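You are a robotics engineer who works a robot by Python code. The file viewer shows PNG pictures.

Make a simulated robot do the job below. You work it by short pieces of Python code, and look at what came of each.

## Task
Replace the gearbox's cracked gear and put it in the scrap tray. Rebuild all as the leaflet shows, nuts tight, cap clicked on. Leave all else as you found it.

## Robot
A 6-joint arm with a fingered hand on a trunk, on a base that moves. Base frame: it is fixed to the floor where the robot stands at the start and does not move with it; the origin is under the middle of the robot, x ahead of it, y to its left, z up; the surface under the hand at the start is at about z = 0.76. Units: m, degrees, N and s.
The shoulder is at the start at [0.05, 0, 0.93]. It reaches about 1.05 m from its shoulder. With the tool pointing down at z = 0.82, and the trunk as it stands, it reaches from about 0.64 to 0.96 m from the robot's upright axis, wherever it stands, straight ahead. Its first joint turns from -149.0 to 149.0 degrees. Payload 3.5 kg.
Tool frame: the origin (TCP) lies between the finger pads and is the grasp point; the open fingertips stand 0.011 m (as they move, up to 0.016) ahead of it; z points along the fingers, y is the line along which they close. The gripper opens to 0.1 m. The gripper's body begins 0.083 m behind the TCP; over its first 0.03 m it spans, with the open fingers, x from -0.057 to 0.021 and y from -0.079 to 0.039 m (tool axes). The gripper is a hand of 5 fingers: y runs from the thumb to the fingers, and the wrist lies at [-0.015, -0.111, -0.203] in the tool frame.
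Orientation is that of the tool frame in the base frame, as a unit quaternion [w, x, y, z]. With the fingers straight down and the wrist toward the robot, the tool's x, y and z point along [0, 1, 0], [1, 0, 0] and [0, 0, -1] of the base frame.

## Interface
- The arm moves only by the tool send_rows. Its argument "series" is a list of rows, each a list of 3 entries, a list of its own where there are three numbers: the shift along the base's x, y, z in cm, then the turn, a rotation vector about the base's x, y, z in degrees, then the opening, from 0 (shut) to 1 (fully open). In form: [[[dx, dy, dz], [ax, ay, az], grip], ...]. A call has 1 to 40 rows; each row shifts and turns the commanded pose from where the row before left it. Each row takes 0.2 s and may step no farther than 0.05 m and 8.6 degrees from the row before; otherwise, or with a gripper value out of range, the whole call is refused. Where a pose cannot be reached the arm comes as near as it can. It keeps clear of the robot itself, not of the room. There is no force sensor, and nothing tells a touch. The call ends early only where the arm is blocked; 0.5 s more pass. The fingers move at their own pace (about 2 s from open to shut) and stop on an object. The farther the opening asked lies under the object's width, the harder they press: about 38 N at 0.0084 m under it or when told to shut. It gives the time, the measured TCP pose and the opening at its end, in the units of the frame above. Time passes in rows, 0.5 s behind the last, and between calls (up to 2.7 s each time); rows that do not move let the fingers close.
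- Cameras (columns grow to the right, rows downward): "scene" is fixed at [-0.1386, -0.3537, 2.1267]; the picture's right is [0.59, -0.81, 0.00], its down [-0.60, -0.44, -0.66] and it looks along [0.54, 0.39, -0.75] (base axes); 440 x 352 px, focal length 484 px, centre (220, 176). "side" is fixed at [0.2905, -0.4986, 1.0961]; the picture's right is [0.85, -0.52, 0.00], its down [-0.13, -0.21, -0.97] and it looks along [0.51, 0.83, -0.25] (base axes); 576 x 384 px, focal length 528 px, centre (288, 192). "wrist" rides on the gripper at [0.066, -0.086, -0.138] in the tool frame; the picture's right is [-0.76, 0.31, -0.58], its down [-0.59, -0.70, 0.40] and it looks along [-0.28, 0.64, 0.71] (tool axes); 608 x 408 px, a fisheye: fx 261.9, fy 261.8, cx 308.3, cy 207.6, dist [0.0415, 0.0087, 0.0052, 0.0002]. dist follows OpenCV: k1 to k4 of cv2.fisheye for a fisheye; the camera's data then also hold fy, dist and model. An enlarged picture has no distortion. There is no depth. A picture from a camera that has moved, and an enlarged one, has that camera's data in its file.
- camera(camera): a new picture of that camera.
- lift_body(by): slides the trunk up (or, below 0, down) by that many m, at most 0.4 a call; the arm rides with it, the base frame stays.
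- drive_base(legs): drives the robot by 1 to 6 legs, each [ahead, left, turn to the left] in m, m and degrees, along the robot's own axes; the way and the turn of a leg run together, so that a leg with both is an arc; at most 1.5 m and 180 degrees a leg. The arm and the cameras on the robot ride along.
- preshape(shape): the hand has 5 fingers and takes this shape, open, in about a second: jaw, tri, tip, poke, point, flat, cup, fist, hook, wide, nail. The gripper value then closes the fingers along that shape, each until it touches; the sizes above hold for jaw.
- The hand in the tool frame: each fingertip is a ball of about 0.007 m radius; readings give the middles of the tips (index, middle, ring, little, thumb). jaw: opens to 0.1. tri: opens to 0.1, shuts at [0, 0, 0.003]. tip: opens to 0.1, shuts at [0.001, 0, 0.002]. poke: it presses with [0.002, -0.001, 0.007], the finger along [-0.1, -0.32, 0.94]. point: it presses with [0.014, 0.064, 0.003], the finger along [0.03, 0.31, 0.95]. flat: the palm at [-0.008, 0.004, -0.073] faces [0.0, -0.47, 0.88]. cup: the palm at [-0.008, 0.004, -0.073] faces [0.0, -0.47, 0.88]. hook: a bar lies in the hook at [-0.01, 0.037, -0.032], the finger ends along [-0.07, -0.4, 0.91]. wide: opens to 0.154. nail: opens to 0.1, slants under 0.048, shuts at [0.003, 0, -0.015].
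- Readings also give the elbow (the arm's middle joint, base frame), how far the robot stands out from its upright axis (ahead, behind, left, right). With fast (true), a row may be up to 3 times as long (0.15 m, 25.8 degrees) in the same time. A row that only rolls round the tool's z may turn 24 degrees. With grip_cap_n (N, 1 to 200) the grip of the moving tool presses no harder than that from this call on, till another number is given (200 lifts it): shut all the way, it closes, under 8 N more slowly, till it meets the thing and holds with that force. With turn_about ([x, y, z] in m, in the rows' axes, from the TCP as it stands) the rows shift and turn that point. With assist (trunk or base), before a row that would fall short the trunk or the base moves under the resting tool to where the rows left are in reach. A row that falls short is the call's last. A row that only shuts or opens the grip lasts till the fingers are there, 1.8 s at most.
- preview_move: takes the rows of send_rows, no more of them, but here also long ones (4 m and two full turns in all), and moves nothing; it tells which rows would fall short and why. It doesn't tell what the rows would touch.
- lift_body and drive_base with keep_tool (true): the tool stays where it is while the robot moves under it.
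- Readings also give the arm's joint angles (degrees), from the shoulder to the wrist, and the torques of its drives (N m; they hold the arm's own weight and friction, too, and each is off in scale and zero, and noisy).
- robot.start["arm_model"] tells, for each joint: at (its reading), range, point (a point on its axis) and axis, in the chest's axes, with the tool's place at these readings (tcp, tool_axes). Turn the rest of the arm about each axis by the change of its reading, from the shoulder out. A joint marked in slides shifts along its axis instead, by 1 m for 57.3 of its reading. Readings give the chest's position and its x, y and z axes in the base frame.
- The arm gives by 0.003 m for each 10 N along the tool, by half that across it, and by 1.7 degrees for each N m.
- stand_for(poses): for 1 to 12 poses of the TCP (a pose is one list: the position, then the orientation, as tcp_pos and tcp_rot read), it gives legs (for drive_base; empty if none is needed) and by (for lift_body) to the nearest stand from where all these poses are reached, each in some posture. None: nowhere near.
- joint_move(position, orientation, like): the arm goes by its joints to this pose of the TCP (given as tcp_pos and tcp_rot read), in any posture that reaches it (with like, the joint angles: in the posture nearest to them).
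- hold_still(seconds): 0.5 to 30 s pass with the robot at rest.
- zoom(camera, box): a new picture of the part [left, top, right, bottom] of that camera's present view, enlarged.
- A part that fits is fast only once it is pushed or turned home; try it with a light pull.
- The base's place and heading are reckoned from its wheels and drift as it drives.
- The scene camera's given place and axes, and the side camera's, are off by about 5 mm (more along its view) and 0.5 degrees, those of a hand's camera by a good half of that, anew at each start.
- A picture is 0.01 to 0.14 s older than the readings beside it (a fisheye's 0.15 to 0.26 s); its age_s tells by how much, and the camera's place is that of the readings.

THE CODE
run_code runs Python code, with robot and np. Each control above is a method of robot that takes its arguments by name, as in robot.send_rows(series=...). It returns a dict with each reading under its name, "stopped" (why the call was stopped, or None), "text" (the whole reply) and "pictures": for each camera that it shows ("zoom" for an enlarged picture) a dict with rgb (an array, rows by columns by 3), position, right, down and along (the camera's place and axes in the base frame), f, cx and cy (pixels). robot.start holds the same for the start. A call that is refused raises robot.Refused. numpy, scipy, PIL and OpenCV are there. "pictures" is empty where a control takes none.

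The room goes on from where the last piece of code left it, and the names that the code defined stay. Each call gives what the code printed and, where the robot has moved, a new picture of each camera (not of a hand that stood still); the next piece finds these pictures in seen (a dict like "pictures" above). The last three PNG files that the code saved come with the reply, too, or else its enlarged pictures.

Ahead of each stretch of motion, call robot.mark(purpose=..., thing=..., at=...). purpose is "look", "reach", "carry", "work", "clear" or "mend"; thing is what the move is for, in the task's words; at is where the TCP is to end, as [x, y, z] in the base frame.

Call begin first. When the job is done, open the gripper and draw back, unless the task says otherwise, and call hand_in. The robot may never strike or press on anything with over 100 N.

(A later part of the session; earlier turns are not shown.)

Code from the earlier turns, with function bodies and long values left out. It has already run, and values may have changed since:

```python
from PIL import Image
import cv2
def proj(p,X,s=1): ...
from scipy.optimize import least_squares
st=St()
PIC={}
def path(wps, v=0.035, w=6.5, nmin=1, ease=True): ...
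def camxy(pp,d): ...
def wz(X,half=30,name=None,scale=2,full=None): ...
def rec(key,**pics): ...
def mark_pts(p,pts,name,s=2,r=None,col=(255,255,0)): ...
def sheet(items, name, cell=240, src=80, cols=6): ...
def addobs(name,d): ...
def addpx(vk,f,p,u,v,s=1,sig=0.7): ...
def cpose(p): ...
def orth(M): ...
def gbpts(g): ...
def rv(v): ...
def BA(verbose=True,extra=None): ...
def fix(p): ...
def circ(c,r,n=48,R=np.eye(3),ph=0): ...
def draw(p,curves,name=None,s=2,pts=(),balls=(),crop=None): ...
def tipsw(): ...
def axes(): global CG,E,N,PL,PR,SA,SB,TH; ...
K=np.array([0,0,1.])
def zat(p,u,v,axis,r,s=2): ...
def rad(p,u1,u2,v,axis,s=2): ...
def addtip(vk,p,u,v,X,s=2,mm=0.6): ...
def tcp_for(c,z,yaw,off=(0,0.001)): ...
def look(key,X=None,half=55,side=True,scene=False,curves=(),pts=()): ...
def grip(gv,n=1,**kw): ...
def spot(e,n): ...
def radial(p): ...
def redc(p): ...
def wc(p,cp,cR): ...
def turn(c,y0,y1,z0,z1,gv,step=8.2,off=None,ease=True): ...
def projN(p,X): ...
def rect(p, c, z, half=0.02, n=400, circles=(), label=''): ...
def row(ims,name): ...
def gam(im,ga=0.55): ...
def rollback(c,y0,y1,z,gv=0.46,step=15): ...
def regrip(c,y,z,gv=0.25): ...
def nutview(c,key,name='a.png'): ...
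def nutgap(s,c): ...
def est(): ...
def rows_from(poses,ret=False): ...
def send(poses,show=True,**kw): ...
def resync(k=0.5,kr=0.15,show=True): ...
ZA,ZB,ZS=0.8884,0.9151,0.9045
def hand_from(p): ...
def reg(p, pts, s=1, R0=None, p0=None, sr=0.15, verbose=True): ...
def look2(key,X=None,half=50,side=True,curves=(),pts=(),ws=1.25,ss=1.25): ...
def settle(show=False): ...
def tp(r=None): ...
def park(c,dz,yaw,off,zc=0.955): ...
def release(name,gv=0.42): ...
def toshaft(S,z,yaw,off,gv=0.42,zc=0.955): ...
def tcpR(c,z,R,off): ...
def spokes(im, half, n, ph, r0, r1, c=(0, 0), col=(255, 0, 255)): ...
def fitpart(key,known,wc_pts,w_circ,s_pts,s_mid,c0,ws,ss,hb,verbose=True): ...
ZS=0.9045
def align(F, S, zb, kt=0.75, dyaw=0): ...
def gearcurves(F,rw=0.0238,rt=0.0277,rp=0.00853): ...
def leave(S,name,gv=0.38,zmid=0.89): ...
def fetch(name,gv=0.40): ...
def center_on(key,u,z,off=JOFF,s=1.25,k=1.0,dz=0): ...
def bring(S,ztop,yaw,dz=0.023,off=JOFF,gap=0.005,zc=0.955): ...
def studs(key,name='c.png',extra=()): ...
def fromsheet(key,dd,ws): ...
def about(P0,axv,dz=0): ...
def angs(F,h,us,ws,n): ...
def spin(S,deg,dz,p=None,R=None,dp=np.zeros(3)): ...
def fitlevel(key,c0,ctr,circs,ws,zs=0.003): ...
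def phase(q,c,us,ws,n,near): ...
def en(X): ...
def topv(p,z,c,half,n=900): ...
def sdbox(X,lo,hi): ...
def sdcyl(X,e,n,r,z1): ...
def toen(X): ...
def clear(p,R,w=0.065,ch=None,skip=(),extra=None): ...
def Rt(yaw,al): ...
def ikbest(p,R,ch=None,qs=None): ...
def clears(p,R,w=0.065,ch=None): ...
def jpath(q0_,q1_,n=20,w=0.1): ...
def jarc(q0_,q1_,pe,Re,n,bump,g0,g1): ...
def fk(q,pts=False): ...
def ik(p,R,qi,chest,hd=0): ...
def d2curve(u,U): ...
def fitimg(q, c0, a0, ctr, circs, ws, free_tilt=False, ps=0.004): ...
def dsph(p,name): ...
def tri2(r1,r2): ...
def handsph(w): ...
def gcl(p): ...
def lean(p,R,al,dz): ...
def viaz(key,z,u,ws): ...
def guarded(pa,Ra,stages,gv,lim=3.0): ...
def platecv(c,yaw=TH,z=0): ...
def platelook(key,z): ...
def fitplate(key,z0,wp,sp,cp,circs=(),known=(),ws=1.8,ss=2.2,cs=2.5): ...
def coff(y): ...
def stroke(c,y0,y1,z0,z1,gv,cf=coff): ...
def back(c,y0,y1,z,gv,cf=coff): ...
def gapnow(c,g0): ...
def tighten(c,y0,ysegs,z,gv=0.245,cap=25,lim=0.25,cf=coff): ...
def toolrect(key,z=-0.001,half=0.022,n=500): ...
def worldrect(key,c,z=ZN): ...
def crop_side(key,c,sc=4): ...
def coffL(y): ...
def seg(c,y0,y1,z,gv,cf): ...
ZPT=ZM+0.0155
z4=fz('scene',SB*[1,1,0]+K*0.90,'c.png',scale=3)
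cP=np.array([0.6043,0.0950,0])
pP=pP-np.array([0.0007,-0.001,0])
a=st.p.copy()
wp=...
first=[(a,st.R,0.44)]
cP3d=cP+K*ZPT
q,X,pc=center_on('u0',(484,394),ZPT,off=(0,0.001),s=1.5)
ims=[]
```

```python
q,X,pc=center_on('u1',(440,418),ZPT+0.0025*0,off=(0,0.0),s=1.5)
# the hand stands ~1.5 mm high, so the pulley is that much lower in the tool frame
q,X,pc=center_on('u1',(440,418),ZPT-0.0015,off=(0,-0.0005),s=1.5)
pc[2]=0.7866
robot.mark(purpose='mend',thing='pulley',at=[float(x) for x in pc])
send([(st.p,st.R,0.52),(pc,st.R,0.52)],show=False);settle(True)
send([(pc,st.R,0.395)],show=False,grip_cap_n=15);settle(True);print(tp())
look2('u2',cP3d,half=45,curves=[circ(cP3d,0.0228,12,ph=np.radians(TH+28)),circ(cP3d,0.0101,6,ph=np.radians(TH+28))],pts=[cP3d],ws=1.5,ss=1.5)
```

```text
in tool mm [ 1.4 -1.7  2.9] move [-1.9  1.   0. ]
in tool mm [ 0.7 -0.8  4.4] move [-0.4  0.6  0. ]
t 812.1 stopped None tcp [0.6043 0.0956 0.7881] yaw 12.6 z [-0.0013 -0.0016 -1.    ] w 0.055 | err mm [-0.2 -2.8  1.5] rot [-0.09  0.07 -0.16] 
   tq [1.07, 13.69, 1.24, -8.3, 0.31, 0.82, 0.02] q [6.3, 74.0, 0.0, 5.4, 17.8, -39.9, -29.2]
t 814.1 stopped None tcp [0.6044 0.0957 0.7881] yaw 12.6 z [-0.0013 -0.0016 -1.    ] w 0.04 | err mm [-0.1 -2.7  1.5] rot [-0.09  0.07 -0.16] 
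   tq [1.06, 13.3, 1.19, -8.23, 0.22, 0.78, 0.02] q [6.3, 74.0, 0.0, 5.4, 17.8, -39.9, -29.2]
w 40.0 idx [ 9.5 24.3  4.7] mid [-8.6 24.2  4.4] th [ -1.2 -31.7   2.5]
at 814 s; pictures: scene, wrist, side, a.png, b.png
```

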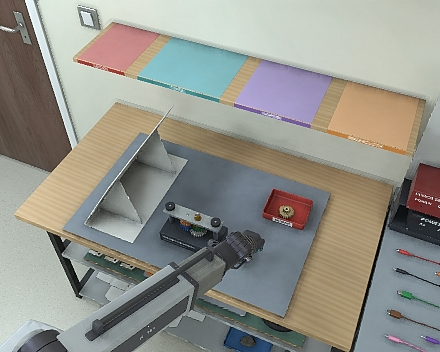

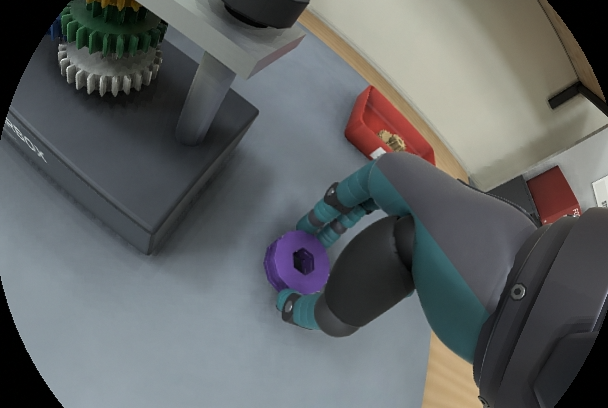

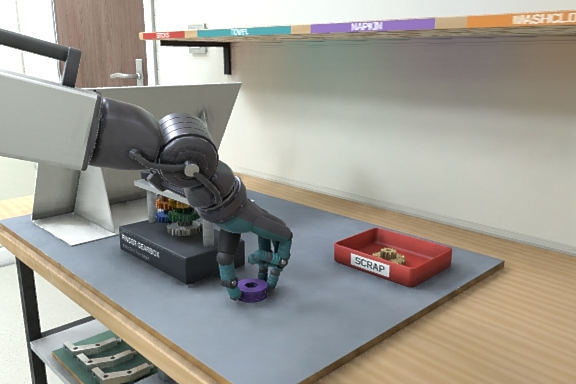

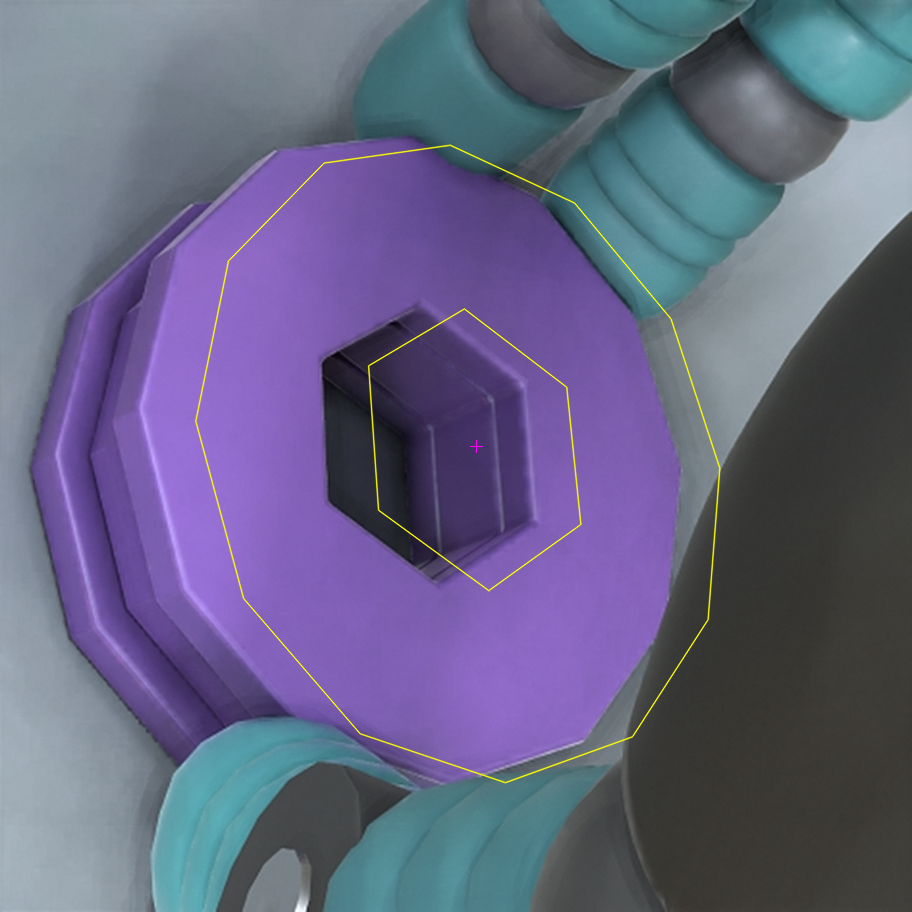

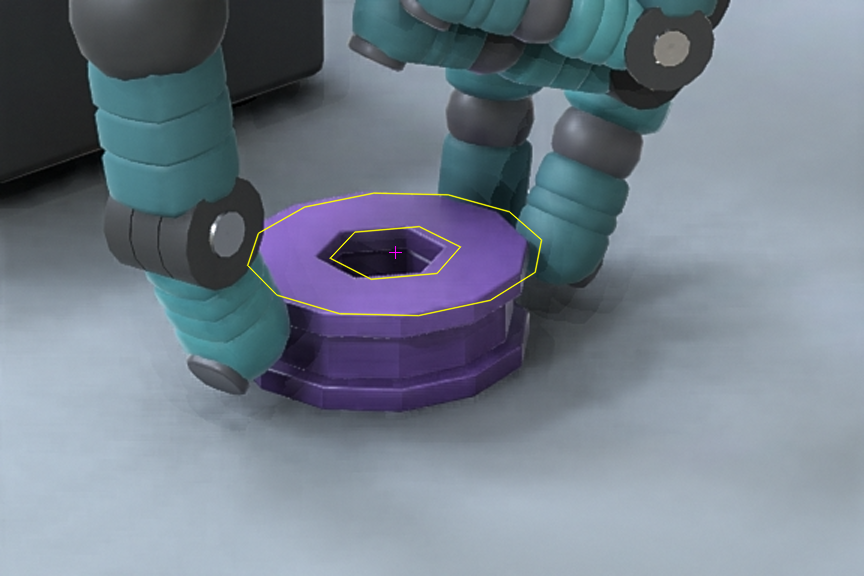

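```python
p,R=tcp_for(SB,ZB+0.005+0.0158,14.0,off=(0.0003,-0.003));p=p-np.array([0.0007,-0.0025,0])
robot.mark(purpose='carry',thing='pulley',at=[float(x) for x in (p[0],p[1],0.9065)])
a=st.p.copy();d=p-a;d[2]=0;gv=st.g
def at(f,z): x=a+d*f;x[2]=z;return x
wp=[(at(0,0.81),st.R,gv),(at(0.04,0.885),st.R,gv),(at(0.3,0.945),R,gv),(at(0.85,0.952),R,gv),(p+K*0.006,R,gv),(p,R,gv)]
ps=path(wp,v=0.03)
print([(round(clear(p_,R_,0.04,skip=('pul',))[0]*1000)) for p_,R_,g_ in ps])
send(ps,show=False);settle();settle(True);print(tp())
cT=np.array([SB[0],SB[1],ZB+0.0205])
SBt=np.array([SB[0],SB[1],ZB])
look2('u3',cT-K*0.01,half=55,curves=[circ(cT,0.0228,12,ph=np.radians(TH+30)),circ(cT,0.0101,6,ph=np.radians(TH+30)),circ(SBt,0.003)],pts=[cT,np.array([PL[0],PL[1],ZS]),np.array([PR[0],PR[1],ZS]),np.array([SA[0],SA[1],ZA])],ws=1.5,ss=2)
```

```text
[24, 45, 66, 65, 61, 54, 45, 35, 35, 36, 24, 18]
t 818.0 stopped None tcp [0.5716 0.2596 0.9354] yaw 14.1 z [ 0.0032 -0.0025 -1.    ] w 0.0377 | err mm [-0.5 -1.2 -0.5] rot [-0.15 -0.18  0.06] 
   tq [0.91, 13.37, 1.21, -1.99, 0.14, 1.05, 0.0] q [-11.1, 88.8, 0.0, 2.6, 2.3, -51.8, -4.0]
w 37.7 idx [ 9.2 24.4  4. ] mid [-8.  23.4  2.8] th [ -1.2 -31.7   2.5]
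at 818 s; pictures: scene, wrist, side, a.png, b.png
```

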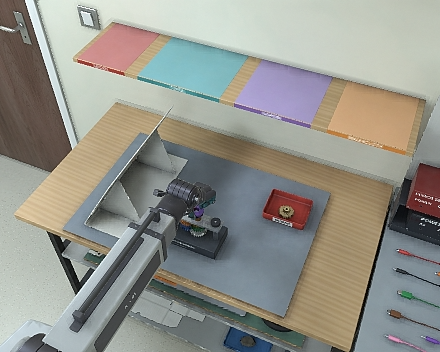

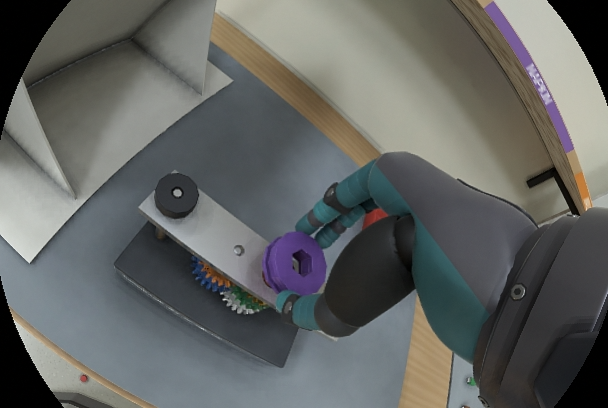

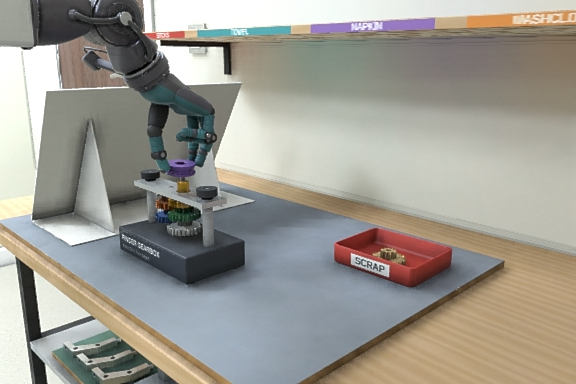

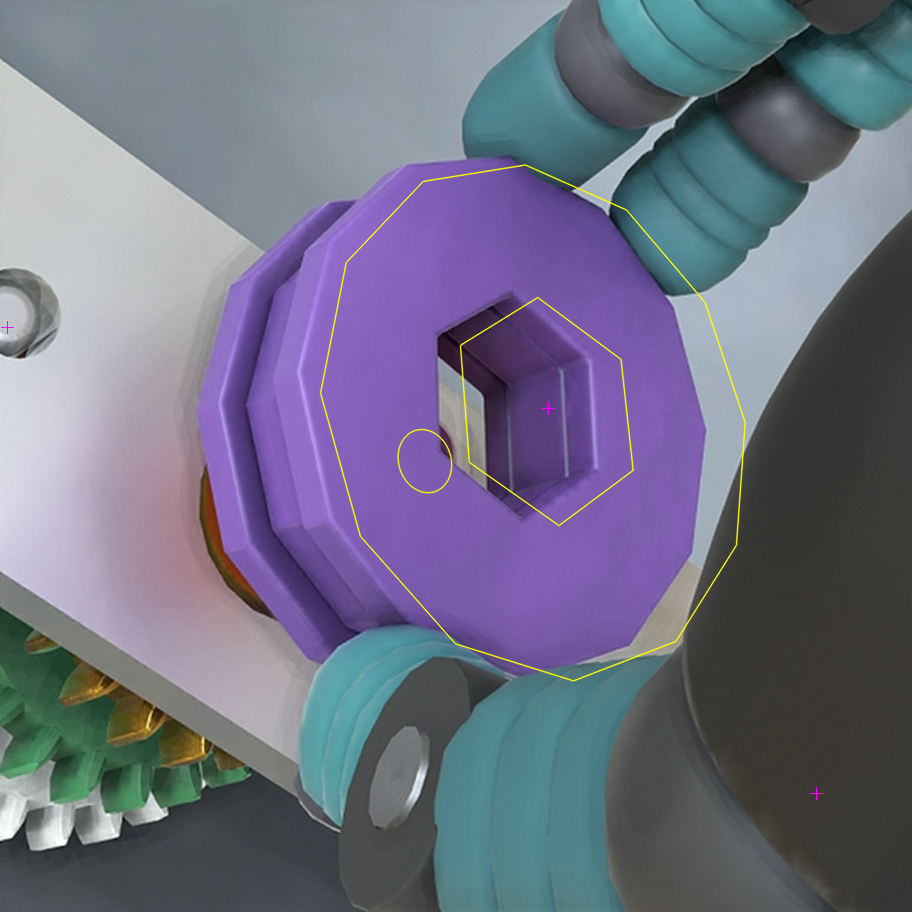

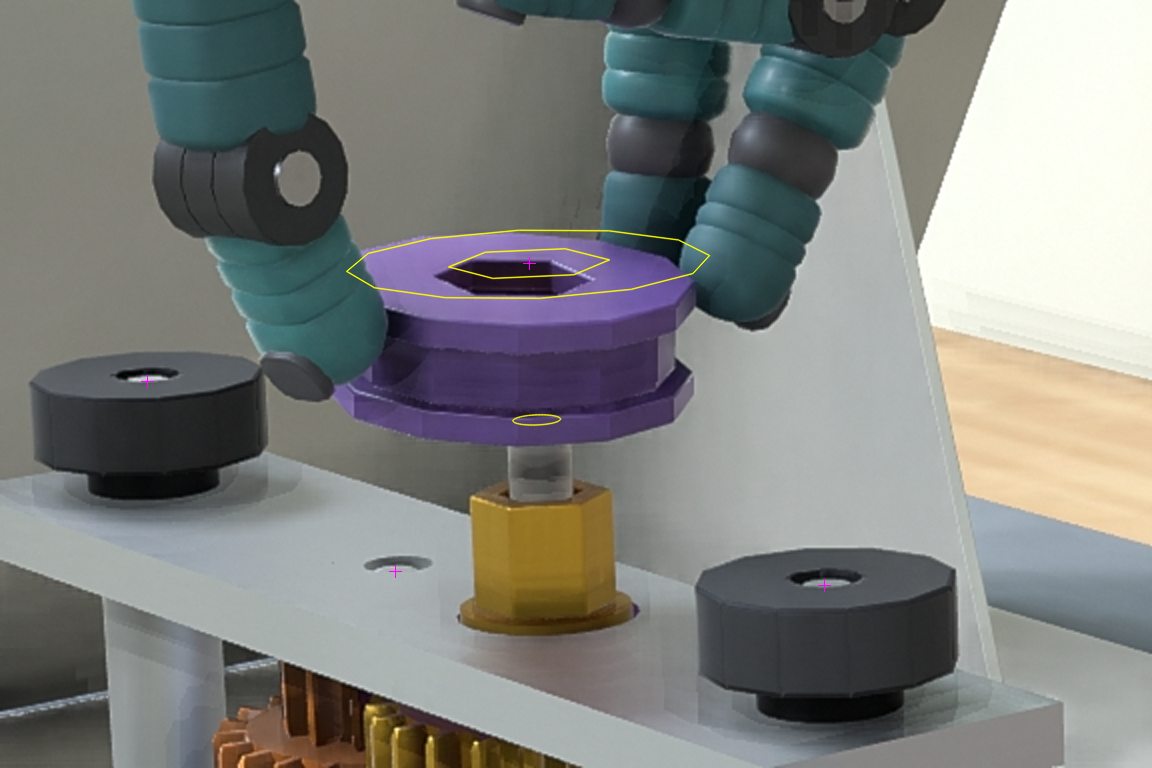

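```python
d=PIC['u3'];fw=wc(d['full'],st.p,st.R)
PLt=np.array([PL[0],PL[1],ZS]);SAt=np.array([SA[0],SA[1],ZA]);PRt=np.array([PR[0],PR[1],ZS])
zA=wz((PLt+SAt)/2,half=55,full=fw);draw(wc(zA,st.p,st.R),[circ(PLt,0.003),circ(SAt,0.003)],'a.png',pts=[PLt,SAt],s=1.5)
draw(wc(d['w'],st.p,st.R),[],'b.png',s=1.5)
draw(d['s'],[],'c.png',s=2)
```

```text
at 818 s; pictures: a.png, b.png, c.png
```

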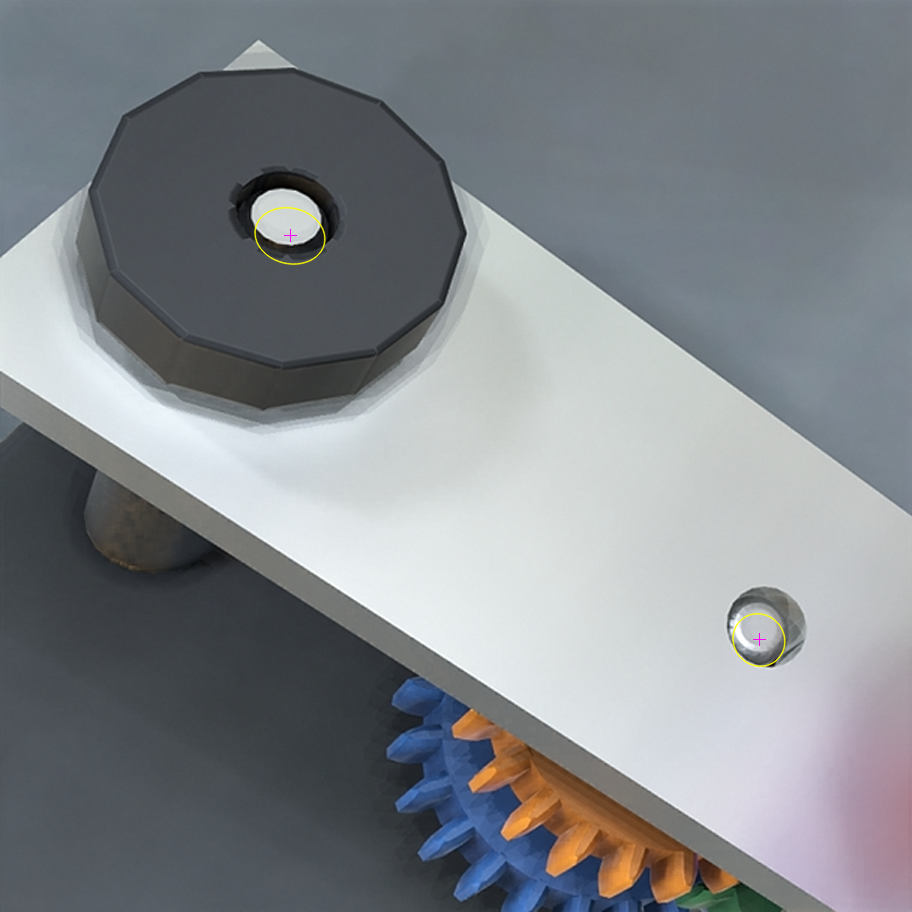

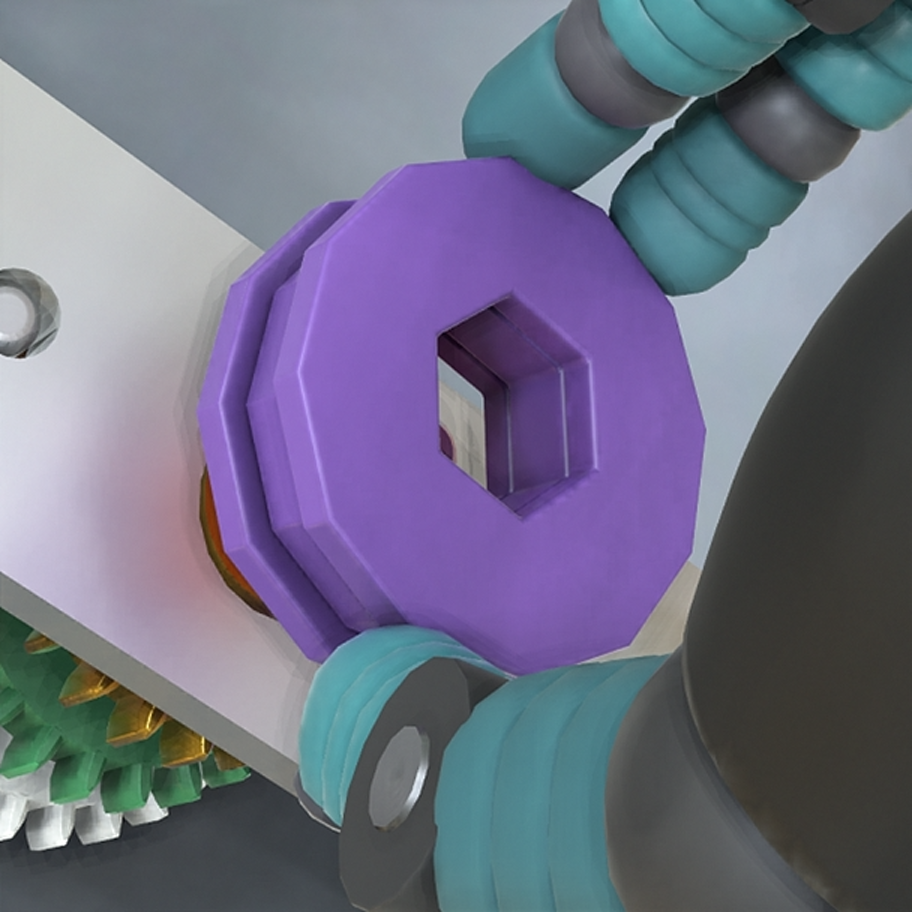

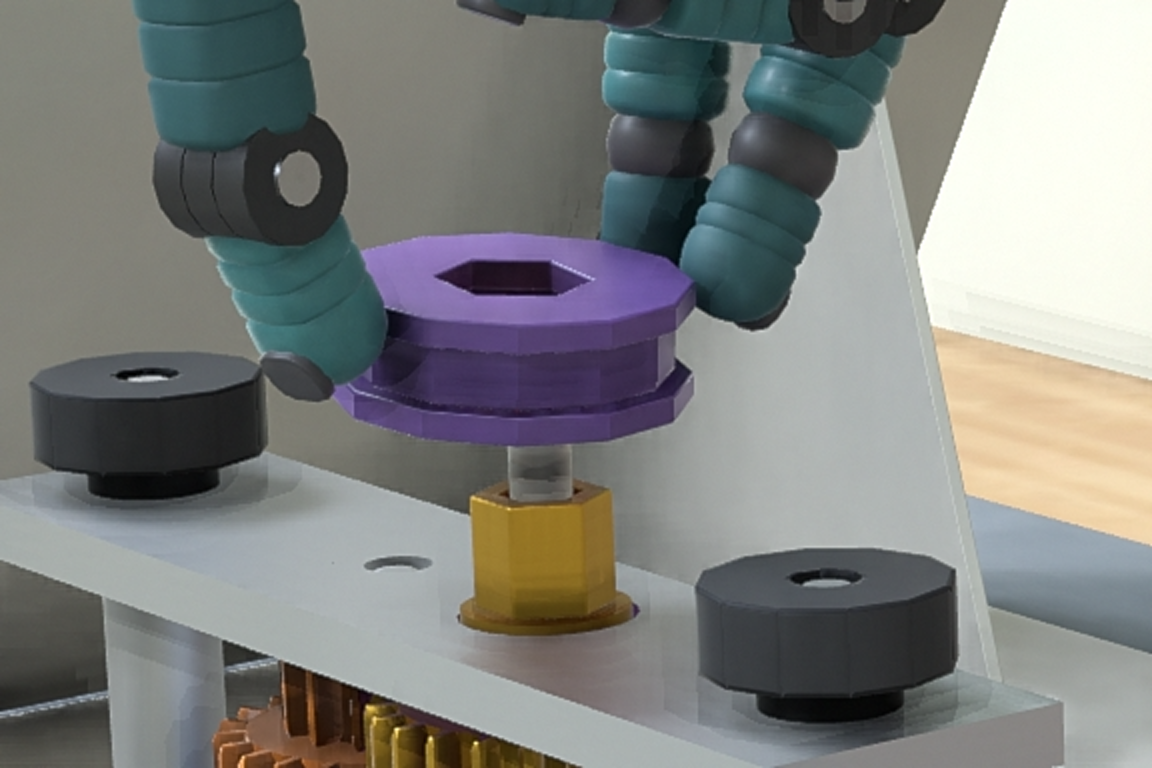

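```python
def pul_pts(c,Q,rh=0.0102,rf=0.0228,hb=0.0155):
    def P(a,r,z): a=np.radians(a);return c+Q@((N*np.cos(a)+E*np.sin(a))*r+K*z)
    return P
def fitpul(key,known,W,S,c0,ws=1.5,ss=2,ph0=30):
    d=PIC[key];w=d['w'];s=fix(d['s']);p0,R0=d['cp'],d['cR']
    def un(x): return fix(wc(w,p0+x[:3],rv(x[3:6])@R0)),c0+x[6:9],rv(x[9:12])
    def f(x):
        q,c,Q=un(x);P=pul_pts(c,Q);r=[]
        for X,u in known: r+=list((proj(q,X,ws)-u)/(1.0*ws))
        for (a,rr,z),u in W: r+=list((proj(q,P(a,rr,z),ws)-u)/(1.5*ws))
        for (a,rr,z),u in S: r+=list((proj(s,P(a,rr,z),ss)-u)/(1.2*ss))
        return np.r_[r,x[:3]/0.002,x[3:6]/np.radians(0.25)]
    so=least_squares(f,np.zeros(12),x_scale=1e-3);q,c,Q=un(so.x);x=so.x;a=Q@K
    print('hand-cmd',(x[:3]*1000).round(2),np.degrees(x[3:6]).round(2),'top',c,'bot',c-a*0.0155,'bot-SB',((c-a*0.0155-SB*[1,1,0])*1000).round(2),'rot',np.degrees(x[9:]).round(2),'\nres',so.fun[:-6].round(1))
    return dict(q=q,top=c,a=a,bot=c-a*0.0155,hp=p0+x[:3],hR=rv(x[3:6])@R0,dp=x[:3],Q=Q,yaw=np.degrees(x[11]))
rh,rf=0.0102,0.0226
W=[((30,rh,0),(513,291)),((-30,rh,0),(591,359)),((-90,rh,0),(599,469)),((-150,rh,0),(522,519)),((150,rh,0),(439,450)),((90,rh,0),(437,334)),
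   ((60,rf,0),(405,165)),((30,rf,0),(510,156)),((0,rf,0),(609,216)),((-30,rf,0),(675,310)),((-60,rf,0),(706,431)),((-90,rf,0),(693,552)),((-120,rf,0),(630,645)),((120,rf,0),(302,369)),((90,rf,0),(327,247)),((150,rf,0),(332,523))]
S=[((150,rh,0),(436,278)),((90,rh,0),(470,261)),((30,rh,0),(550,260)),((-30,rh,0),(594,280)),((-90,rh,0),(555,295)),((-150,rh,0),(470,294)),
   ((-150,rf,0),(425,316)),((-120,rf,0),(519,324)),((-90,rf,0),(610,320)),((-60,rf,0),(672,305)),((-30,rf,0),(695,284)),
   ((-120,rf,-0.0155),(522,445)),((-90,rf,-0.0155),(611,440)),((-60,rf,-0.0155),(672,422))]
kn=[(PLt,viaz('u3',zA,(286/1.5,216/1.5),1.5)),(SAt,viaz('u3',zA,(758/1.5,631/1.5),1.5))]
F=fitpul('u3',kn,W,S,cT)
P=pul_pts(F['top'],F['Q'])
cv=[np.array([P(30+a,r_,z_) for a in range(0,361,st_)]) for r_,z_,st_ in[(rh,0,60),(rf,0,30),(rf,-0.0155,30),(rh,-0.0155,60)]]
draw(F['q'],cv,'a.png',s=1.5);draw(PIC['u3']['s'],cv,'b.png',s=2);None
```

```text
hand-cmd [ 0.63 -0.8  -2.51] [-0.05 -0.09  0.29] top [0.5684 0.2596 0.9334] bot [0.568  0.2607 0.9179] bot-SB [ -1.93   2.82 917.92] rot [ 4.19  1.78 -1.8 ] 
res [-0.1  0.5  0.2 -0.6  0.5 -0.5  0.6 -0.2 -0.   1.3  0.8  1.9 -0.2  1.2
 -0.6 -0.5  1.9  1.2 -0.6  1.3 -2.5 -2.2 -0.4 -0.7  0.4 -0.3 -0.1 -0.
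  0.2 -0.5 -1.2  1.5  1.6 -1.7 -0.5 -1.9 -1.4  0.   0.8  0.1  1.   0.9
  0.4 -0.   0.7  0.8  2.   0.9  0.3  0.6 -0.1  0.3 -0.1 -0.2  0.6 -0.7
 -0.9 -1.2 -1.8 -0.3 -1.1 -0.8 -0.2 -0.6]
at 818 s; pictures: a.png, b.png
```

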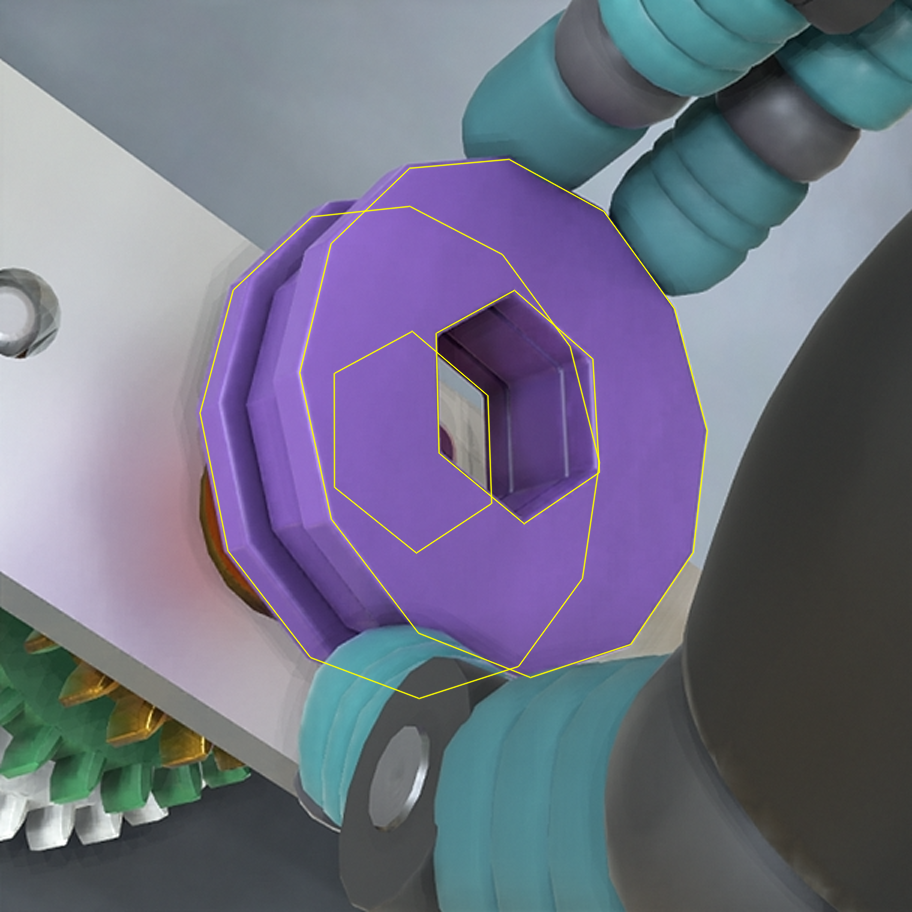

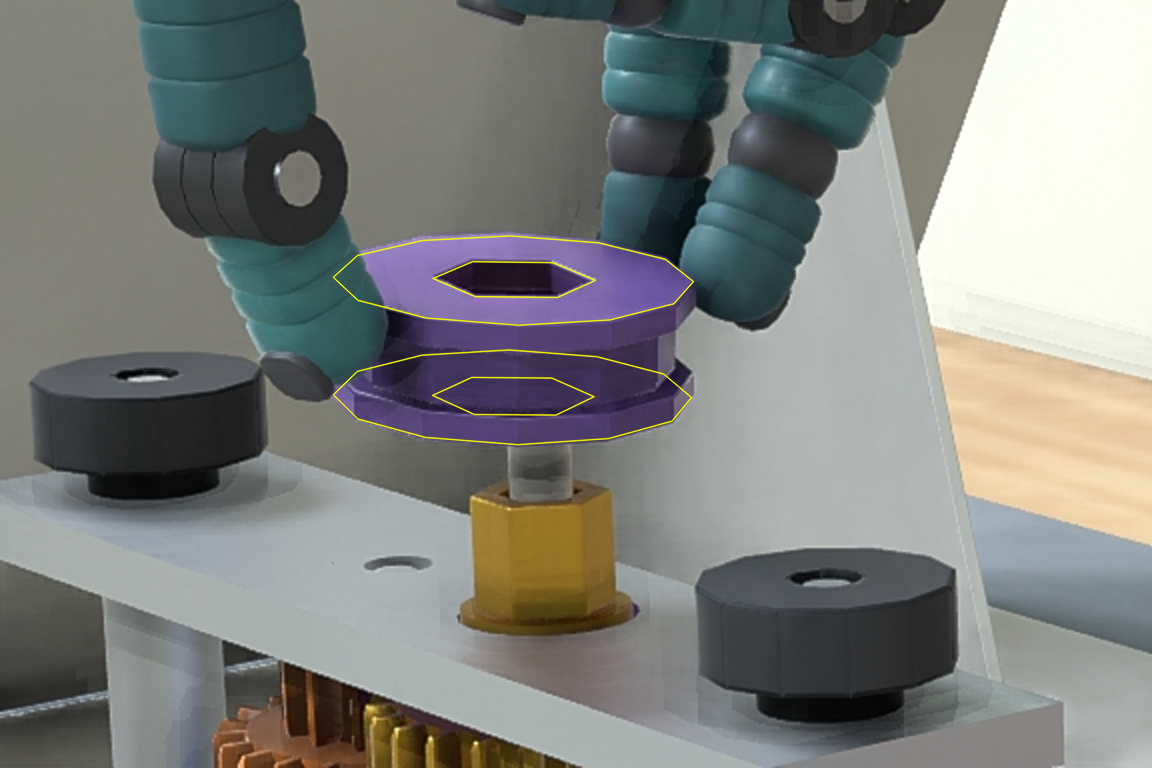

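```python
s=fix(PIC['u3']['s'])
def fh(x):
    c=np.array([SB[0]+x[0],SB[1]+x[1],0.9056+x[3]]);P=pul_pts(c,rv(K*x[2]));r=[]
    for a,u in [(150,(470,498)),(-150,(505,510)),(-90,(582,508)),(-30,(613,490))]: r+=list((proj(s,P(a,x[4],0),2)-u)/2)
    q4=fix(z4)
    for a,u in [(150,(640,600)),(-150,(684,614)),(-90,(727,592)),(-30,(722,549)),(90,(636,559))]: r+=list((proj(q4,P(a,x[4],0),3)-u)/3)
    return np.r_[r,x[0]/0.001,x[1]/0.001]
so=least_squares(fh,[0,0,0,0,0.009],x_scale=1e-3);print(so.x[[0,1,3,4]]*1000,np.degrees(so.x[2]),so.fun.round(1))
HX=SB*[1,1,0]+np.array([so.x[0],so.x[1],0])*0.7;hyaw=np.degrees(so.x[2])
pa,Ra=align(F,HX,0.9056+0.0025,kt=0.95,dyaw=hyaw-F['yaw'])
print(pa,st.p,clear(pa,Ra,0.04,skip=('pul','B')))
mid=pa.copy();mid[2]=st.p[2]-0.001
send(path([(mid,Ra,st.g),(pa,Ra,st.g)],v=0.005,w=3),show=False);settle();settle(True);print(tp())
cT=np.array([HX[0],HX[1],0.9056+0.0025+0.0155]);P=pul_pts(cT,rv(K*np.radians(hyaw)))
cv=[np.array([P(30+a,r_,z_) for a in range(0,361,st_)]) for r_,z_,st_ in[(rh,0,60),(rf,0,30),(rf,-0.0155,30)]]
look2('u4',cT-K*0.01,half=55,curves=cv+[circ(SBt,0.003)],pts=[SAt],ws=1.5,ss=2)
```

```text
[ 0.1834  0.1042 -0.4815  9.1248] -0.5462259744998557 [-0.6  0.1  1.4  0.2 -0.9 -0.7 -0.2  0.5 -0.5 -0.5  0.3  0.5  0.3 -0.2
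  0.7  0.5 -0.3 -0.5  0.2  0.1]
[0.5737 0.2592 0.9263] [0.5721 0.2608 0.9359] (np.float64(0.02458575894577207), 'gears', np.int64(0))
t 820.5 stopped None tcp [0.5737 0.2579 0.9271] yaw 15.4 z [ 0.0338 -0.071  -0.9969] w 0.0377 | err mm [-0.  -1.3  0.9] rot [-0.11 -0.22  0.11] 
   tq [1.1, 13.54, 1.36, -2.81, 0.07, 1.06, 0.01] q [-12.2, 87.8, 0.0, 2.6, -1.9, -49.9, -4.1]
w 37.7 idx [ 9.2 24.4  4. ] mid [-8.  23.4  2.8] th [ -1.2 -31.7   2.5]
at 821 s; pictures: scene, wrist, side, a.png, b.png
```

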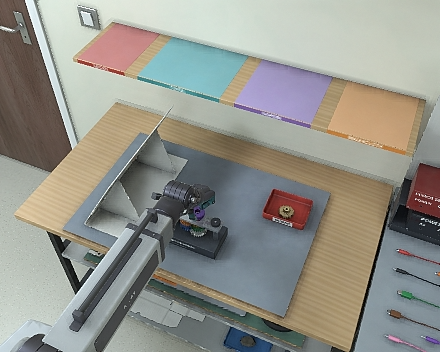

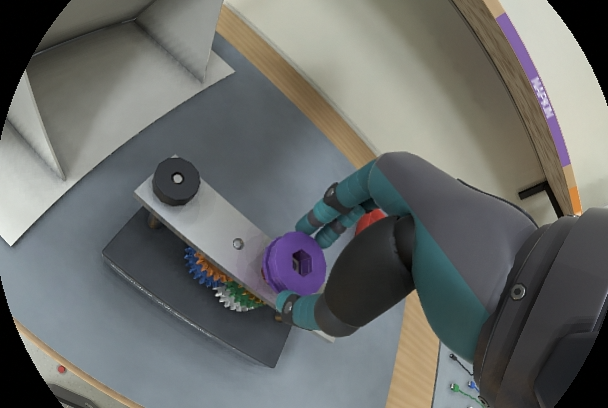

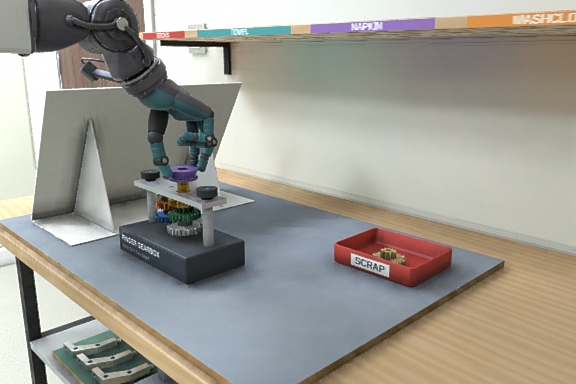

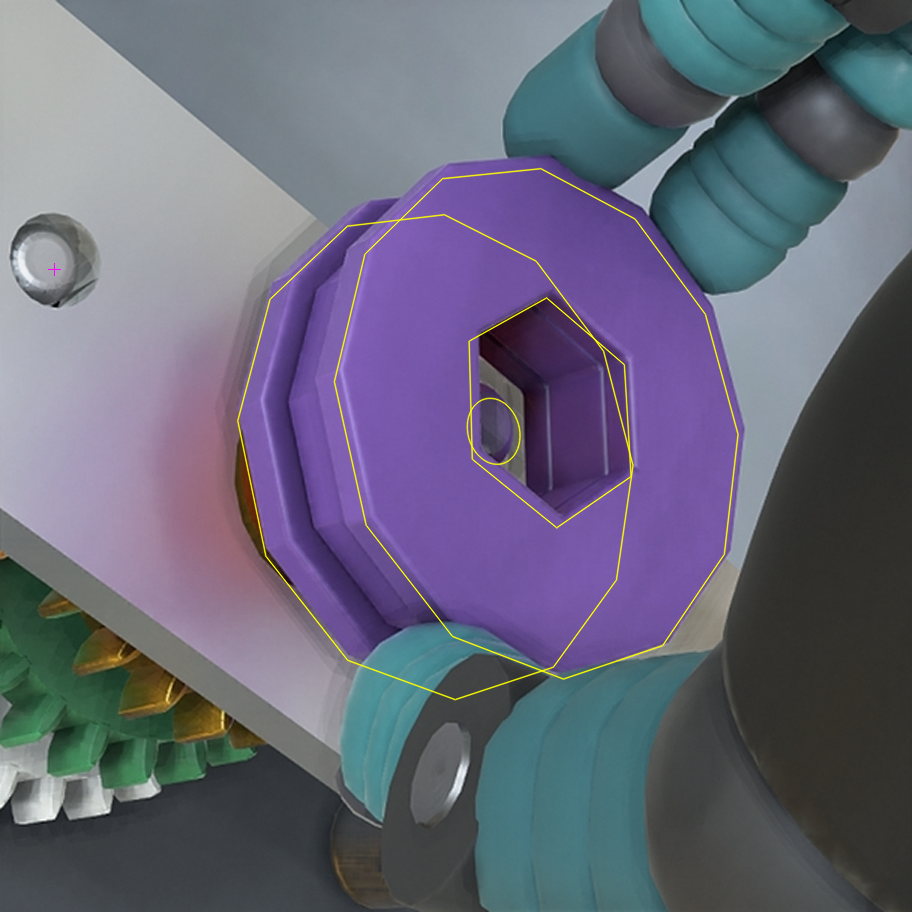

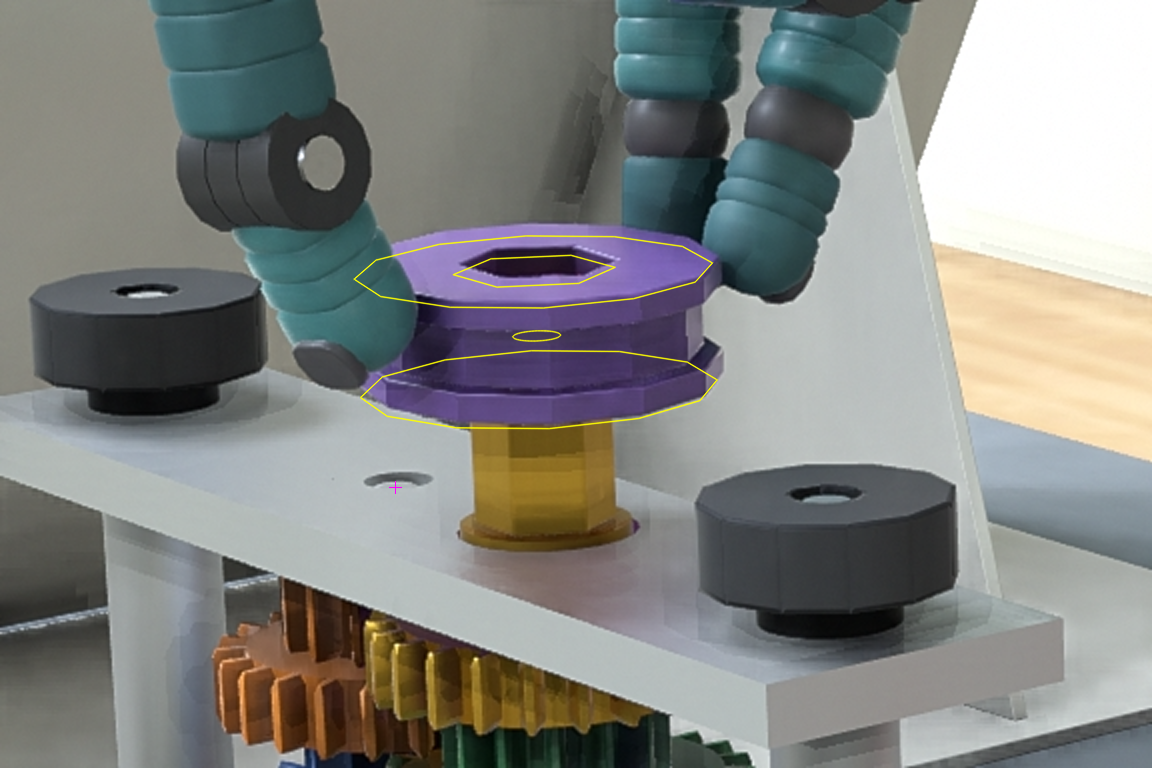

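```python
d=PIC['u4'];fw=wc(d['full'],st.p,st.R)
zA=wz((PLt+SAt)/2,half=60,full=fw);draw(wc(zA,st.p,st.R),[circ(PLt,0.003),circ(SAt,0.003)],'a.png',pts=[PLt,SAt],s=1.5)
draw(d['s'],[],'c.png',s=2);None
```

```text
at 821 s; pictures: a.png, c.png
```

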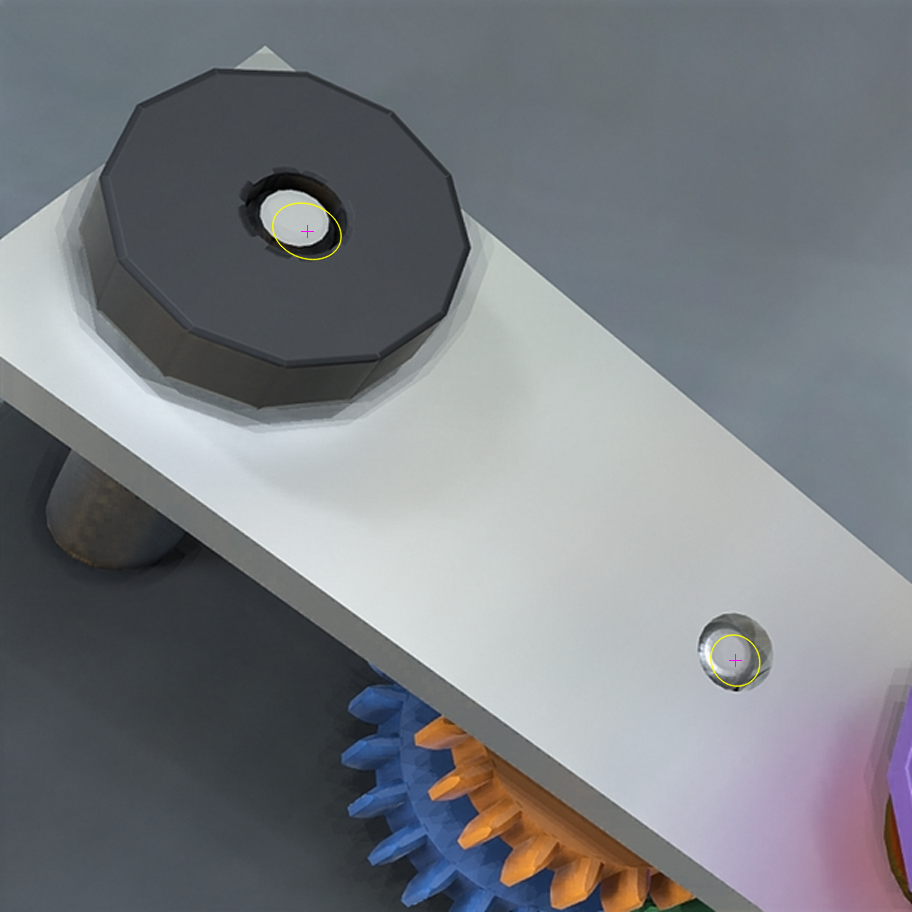

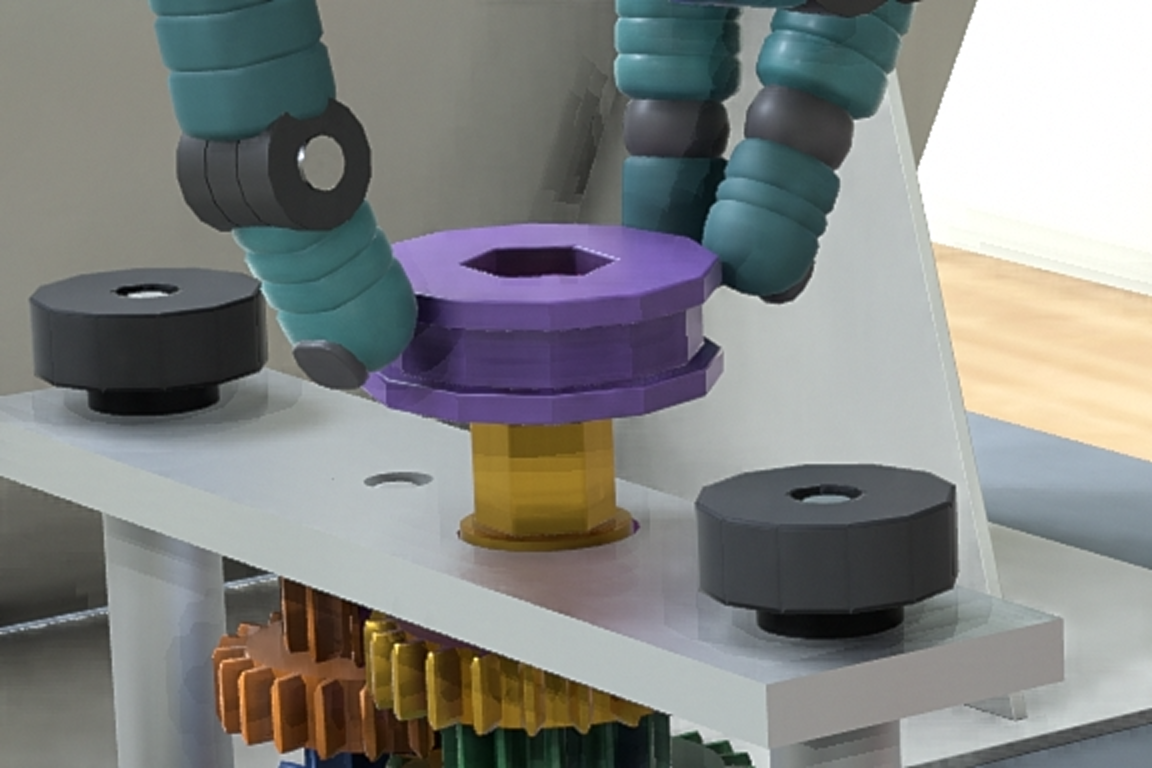

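```python
W4=[(a,(u[0]+41,u[1]-2)) for a,u in W]
S4=[((150,rh,0),(460,264)),((90,rh,0),(493,249)),((30,rh,0),(572,246)),((-30,rh,0),(618,259)),((-90,rh,0),(582,274)),((-150,rh,0),(499,277)),
   ((-150,rf,0),(455,299)),((-120,rf,0),(549,302)),((-90,rf,0),(640,294)),((-60,rf,0),(701,278)),((-30,rf,0),(721,258)),
   ((-120,rf,-0.0155),(553,424)),((-90,rf,-0.0155),(643,414)),((-60,rf,-0.0155),(704,394))]
kn=[(PLt,viaz('u4',zA,(294/1.5,218/1.5),1.5)),(SAt,viaz('u4',zA,(730/1.5,653/1.5),1.5))]
F=fitpul('u4',kn,W4,S4,cT)
pa,Ra=align(F,HX,0.9056+0.0015,kt=0.0,dyaw=0)
print(pa-st.p)
ok=guarded(pa,Ra,[[0,0.0015,0.003,0.0045]],st.g)
if ok: ok=guarded(pa,Ra,[[0.007,0.0095],[0.012,0.0145]],st.g)
settle(True);print(tp())
cT=np.array([HX[0],HX[1],0.9063]);P=pul_pts(cT,rv(K*np.radians(hyaw)))
cv=[np.array([P(30+a,r_,z_) for a in range(0,361,st_)]) for r_,z_,st_ in[(rh,0,60),(rf,0,30),(rf,-0.0155,30)]]
look2('u5',cT,half=55,curves=cv+[circ(SBt,0.003)],pts=[SAt],ws=1.5,ss=2)
```

```text
hand-cmd [ 1.25 -1.2  -1.69] [0.17 0.3  0.23] top [0.5705 0.2576 0.9246] bot [0.5705 0.2578 0.9091] bot-SB [  0.58  -0.14 909.09] rot [ 0.62  0.31 -0.53] 
res [ 0.2 -0.2 -1.   0.6  0.6 -0.4  0.6 -0.3 -0.1  1.2  0.7  1.7 -0.1  1.2
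 -0.4 -0.4  2.2  1.4 -0.4  1.4 -2.4 -2.2 -0.4 -0.8  0.2 -0.5 -0.4 -0.4
 -0.1 -0.8 -0.9  1.7  2.  -1.5 -0.2 -1.9 -1.   0.9  0.9  0.5  1.3  0.5
  0.5  0.5  0.4  1.   0.9  1.  -0.2  0.3 -0.5 -0.2 -0.8 -0.6 -0.6 -0.8
 -1.8 -0.6 -0.2 -0.9 -0.4 -0.7 -0.3  0.2]
[-0.0005  0.0002 -0.002 ]
down 4.5 ez 0.8 tq [1.05, 13.01, 1.44, -3.11, 0.06, 1.16, 0.01]
down 9.5 ez 1.4 tq [1.08, 13.11, 1.37, -3.27, 0.11, 1.15, 0.03]
down 14.5 ez 1.7 tq [0.82, 13.26, 1.39, -3.33, 0.02, 1.14, 0.0]
t 823.5 stopped None tcp [0.5752 0.2583 0.9115] yaw 15.4 z [ 0.0338 -0.071  -0.9969] w 0.0372 | err mm [ 2.  -1.1  1.8] rot [-0.11 -0.22  0.11] 
   tq [0.88, 13.42, 1.27, -3.24, 0.06, 1.05, 0.02] q [-12.2, 86.0, 0.0, 2.6, -1.9, -48.1, -4.0]
w 37.2 idx [ 9.5 23.1  3.2] mid [-8.  23.4  2.8] th [ -1.2 -31.7   2.5]
at 824 s; pictures: scene, wrist, side, a.png, b.png
```

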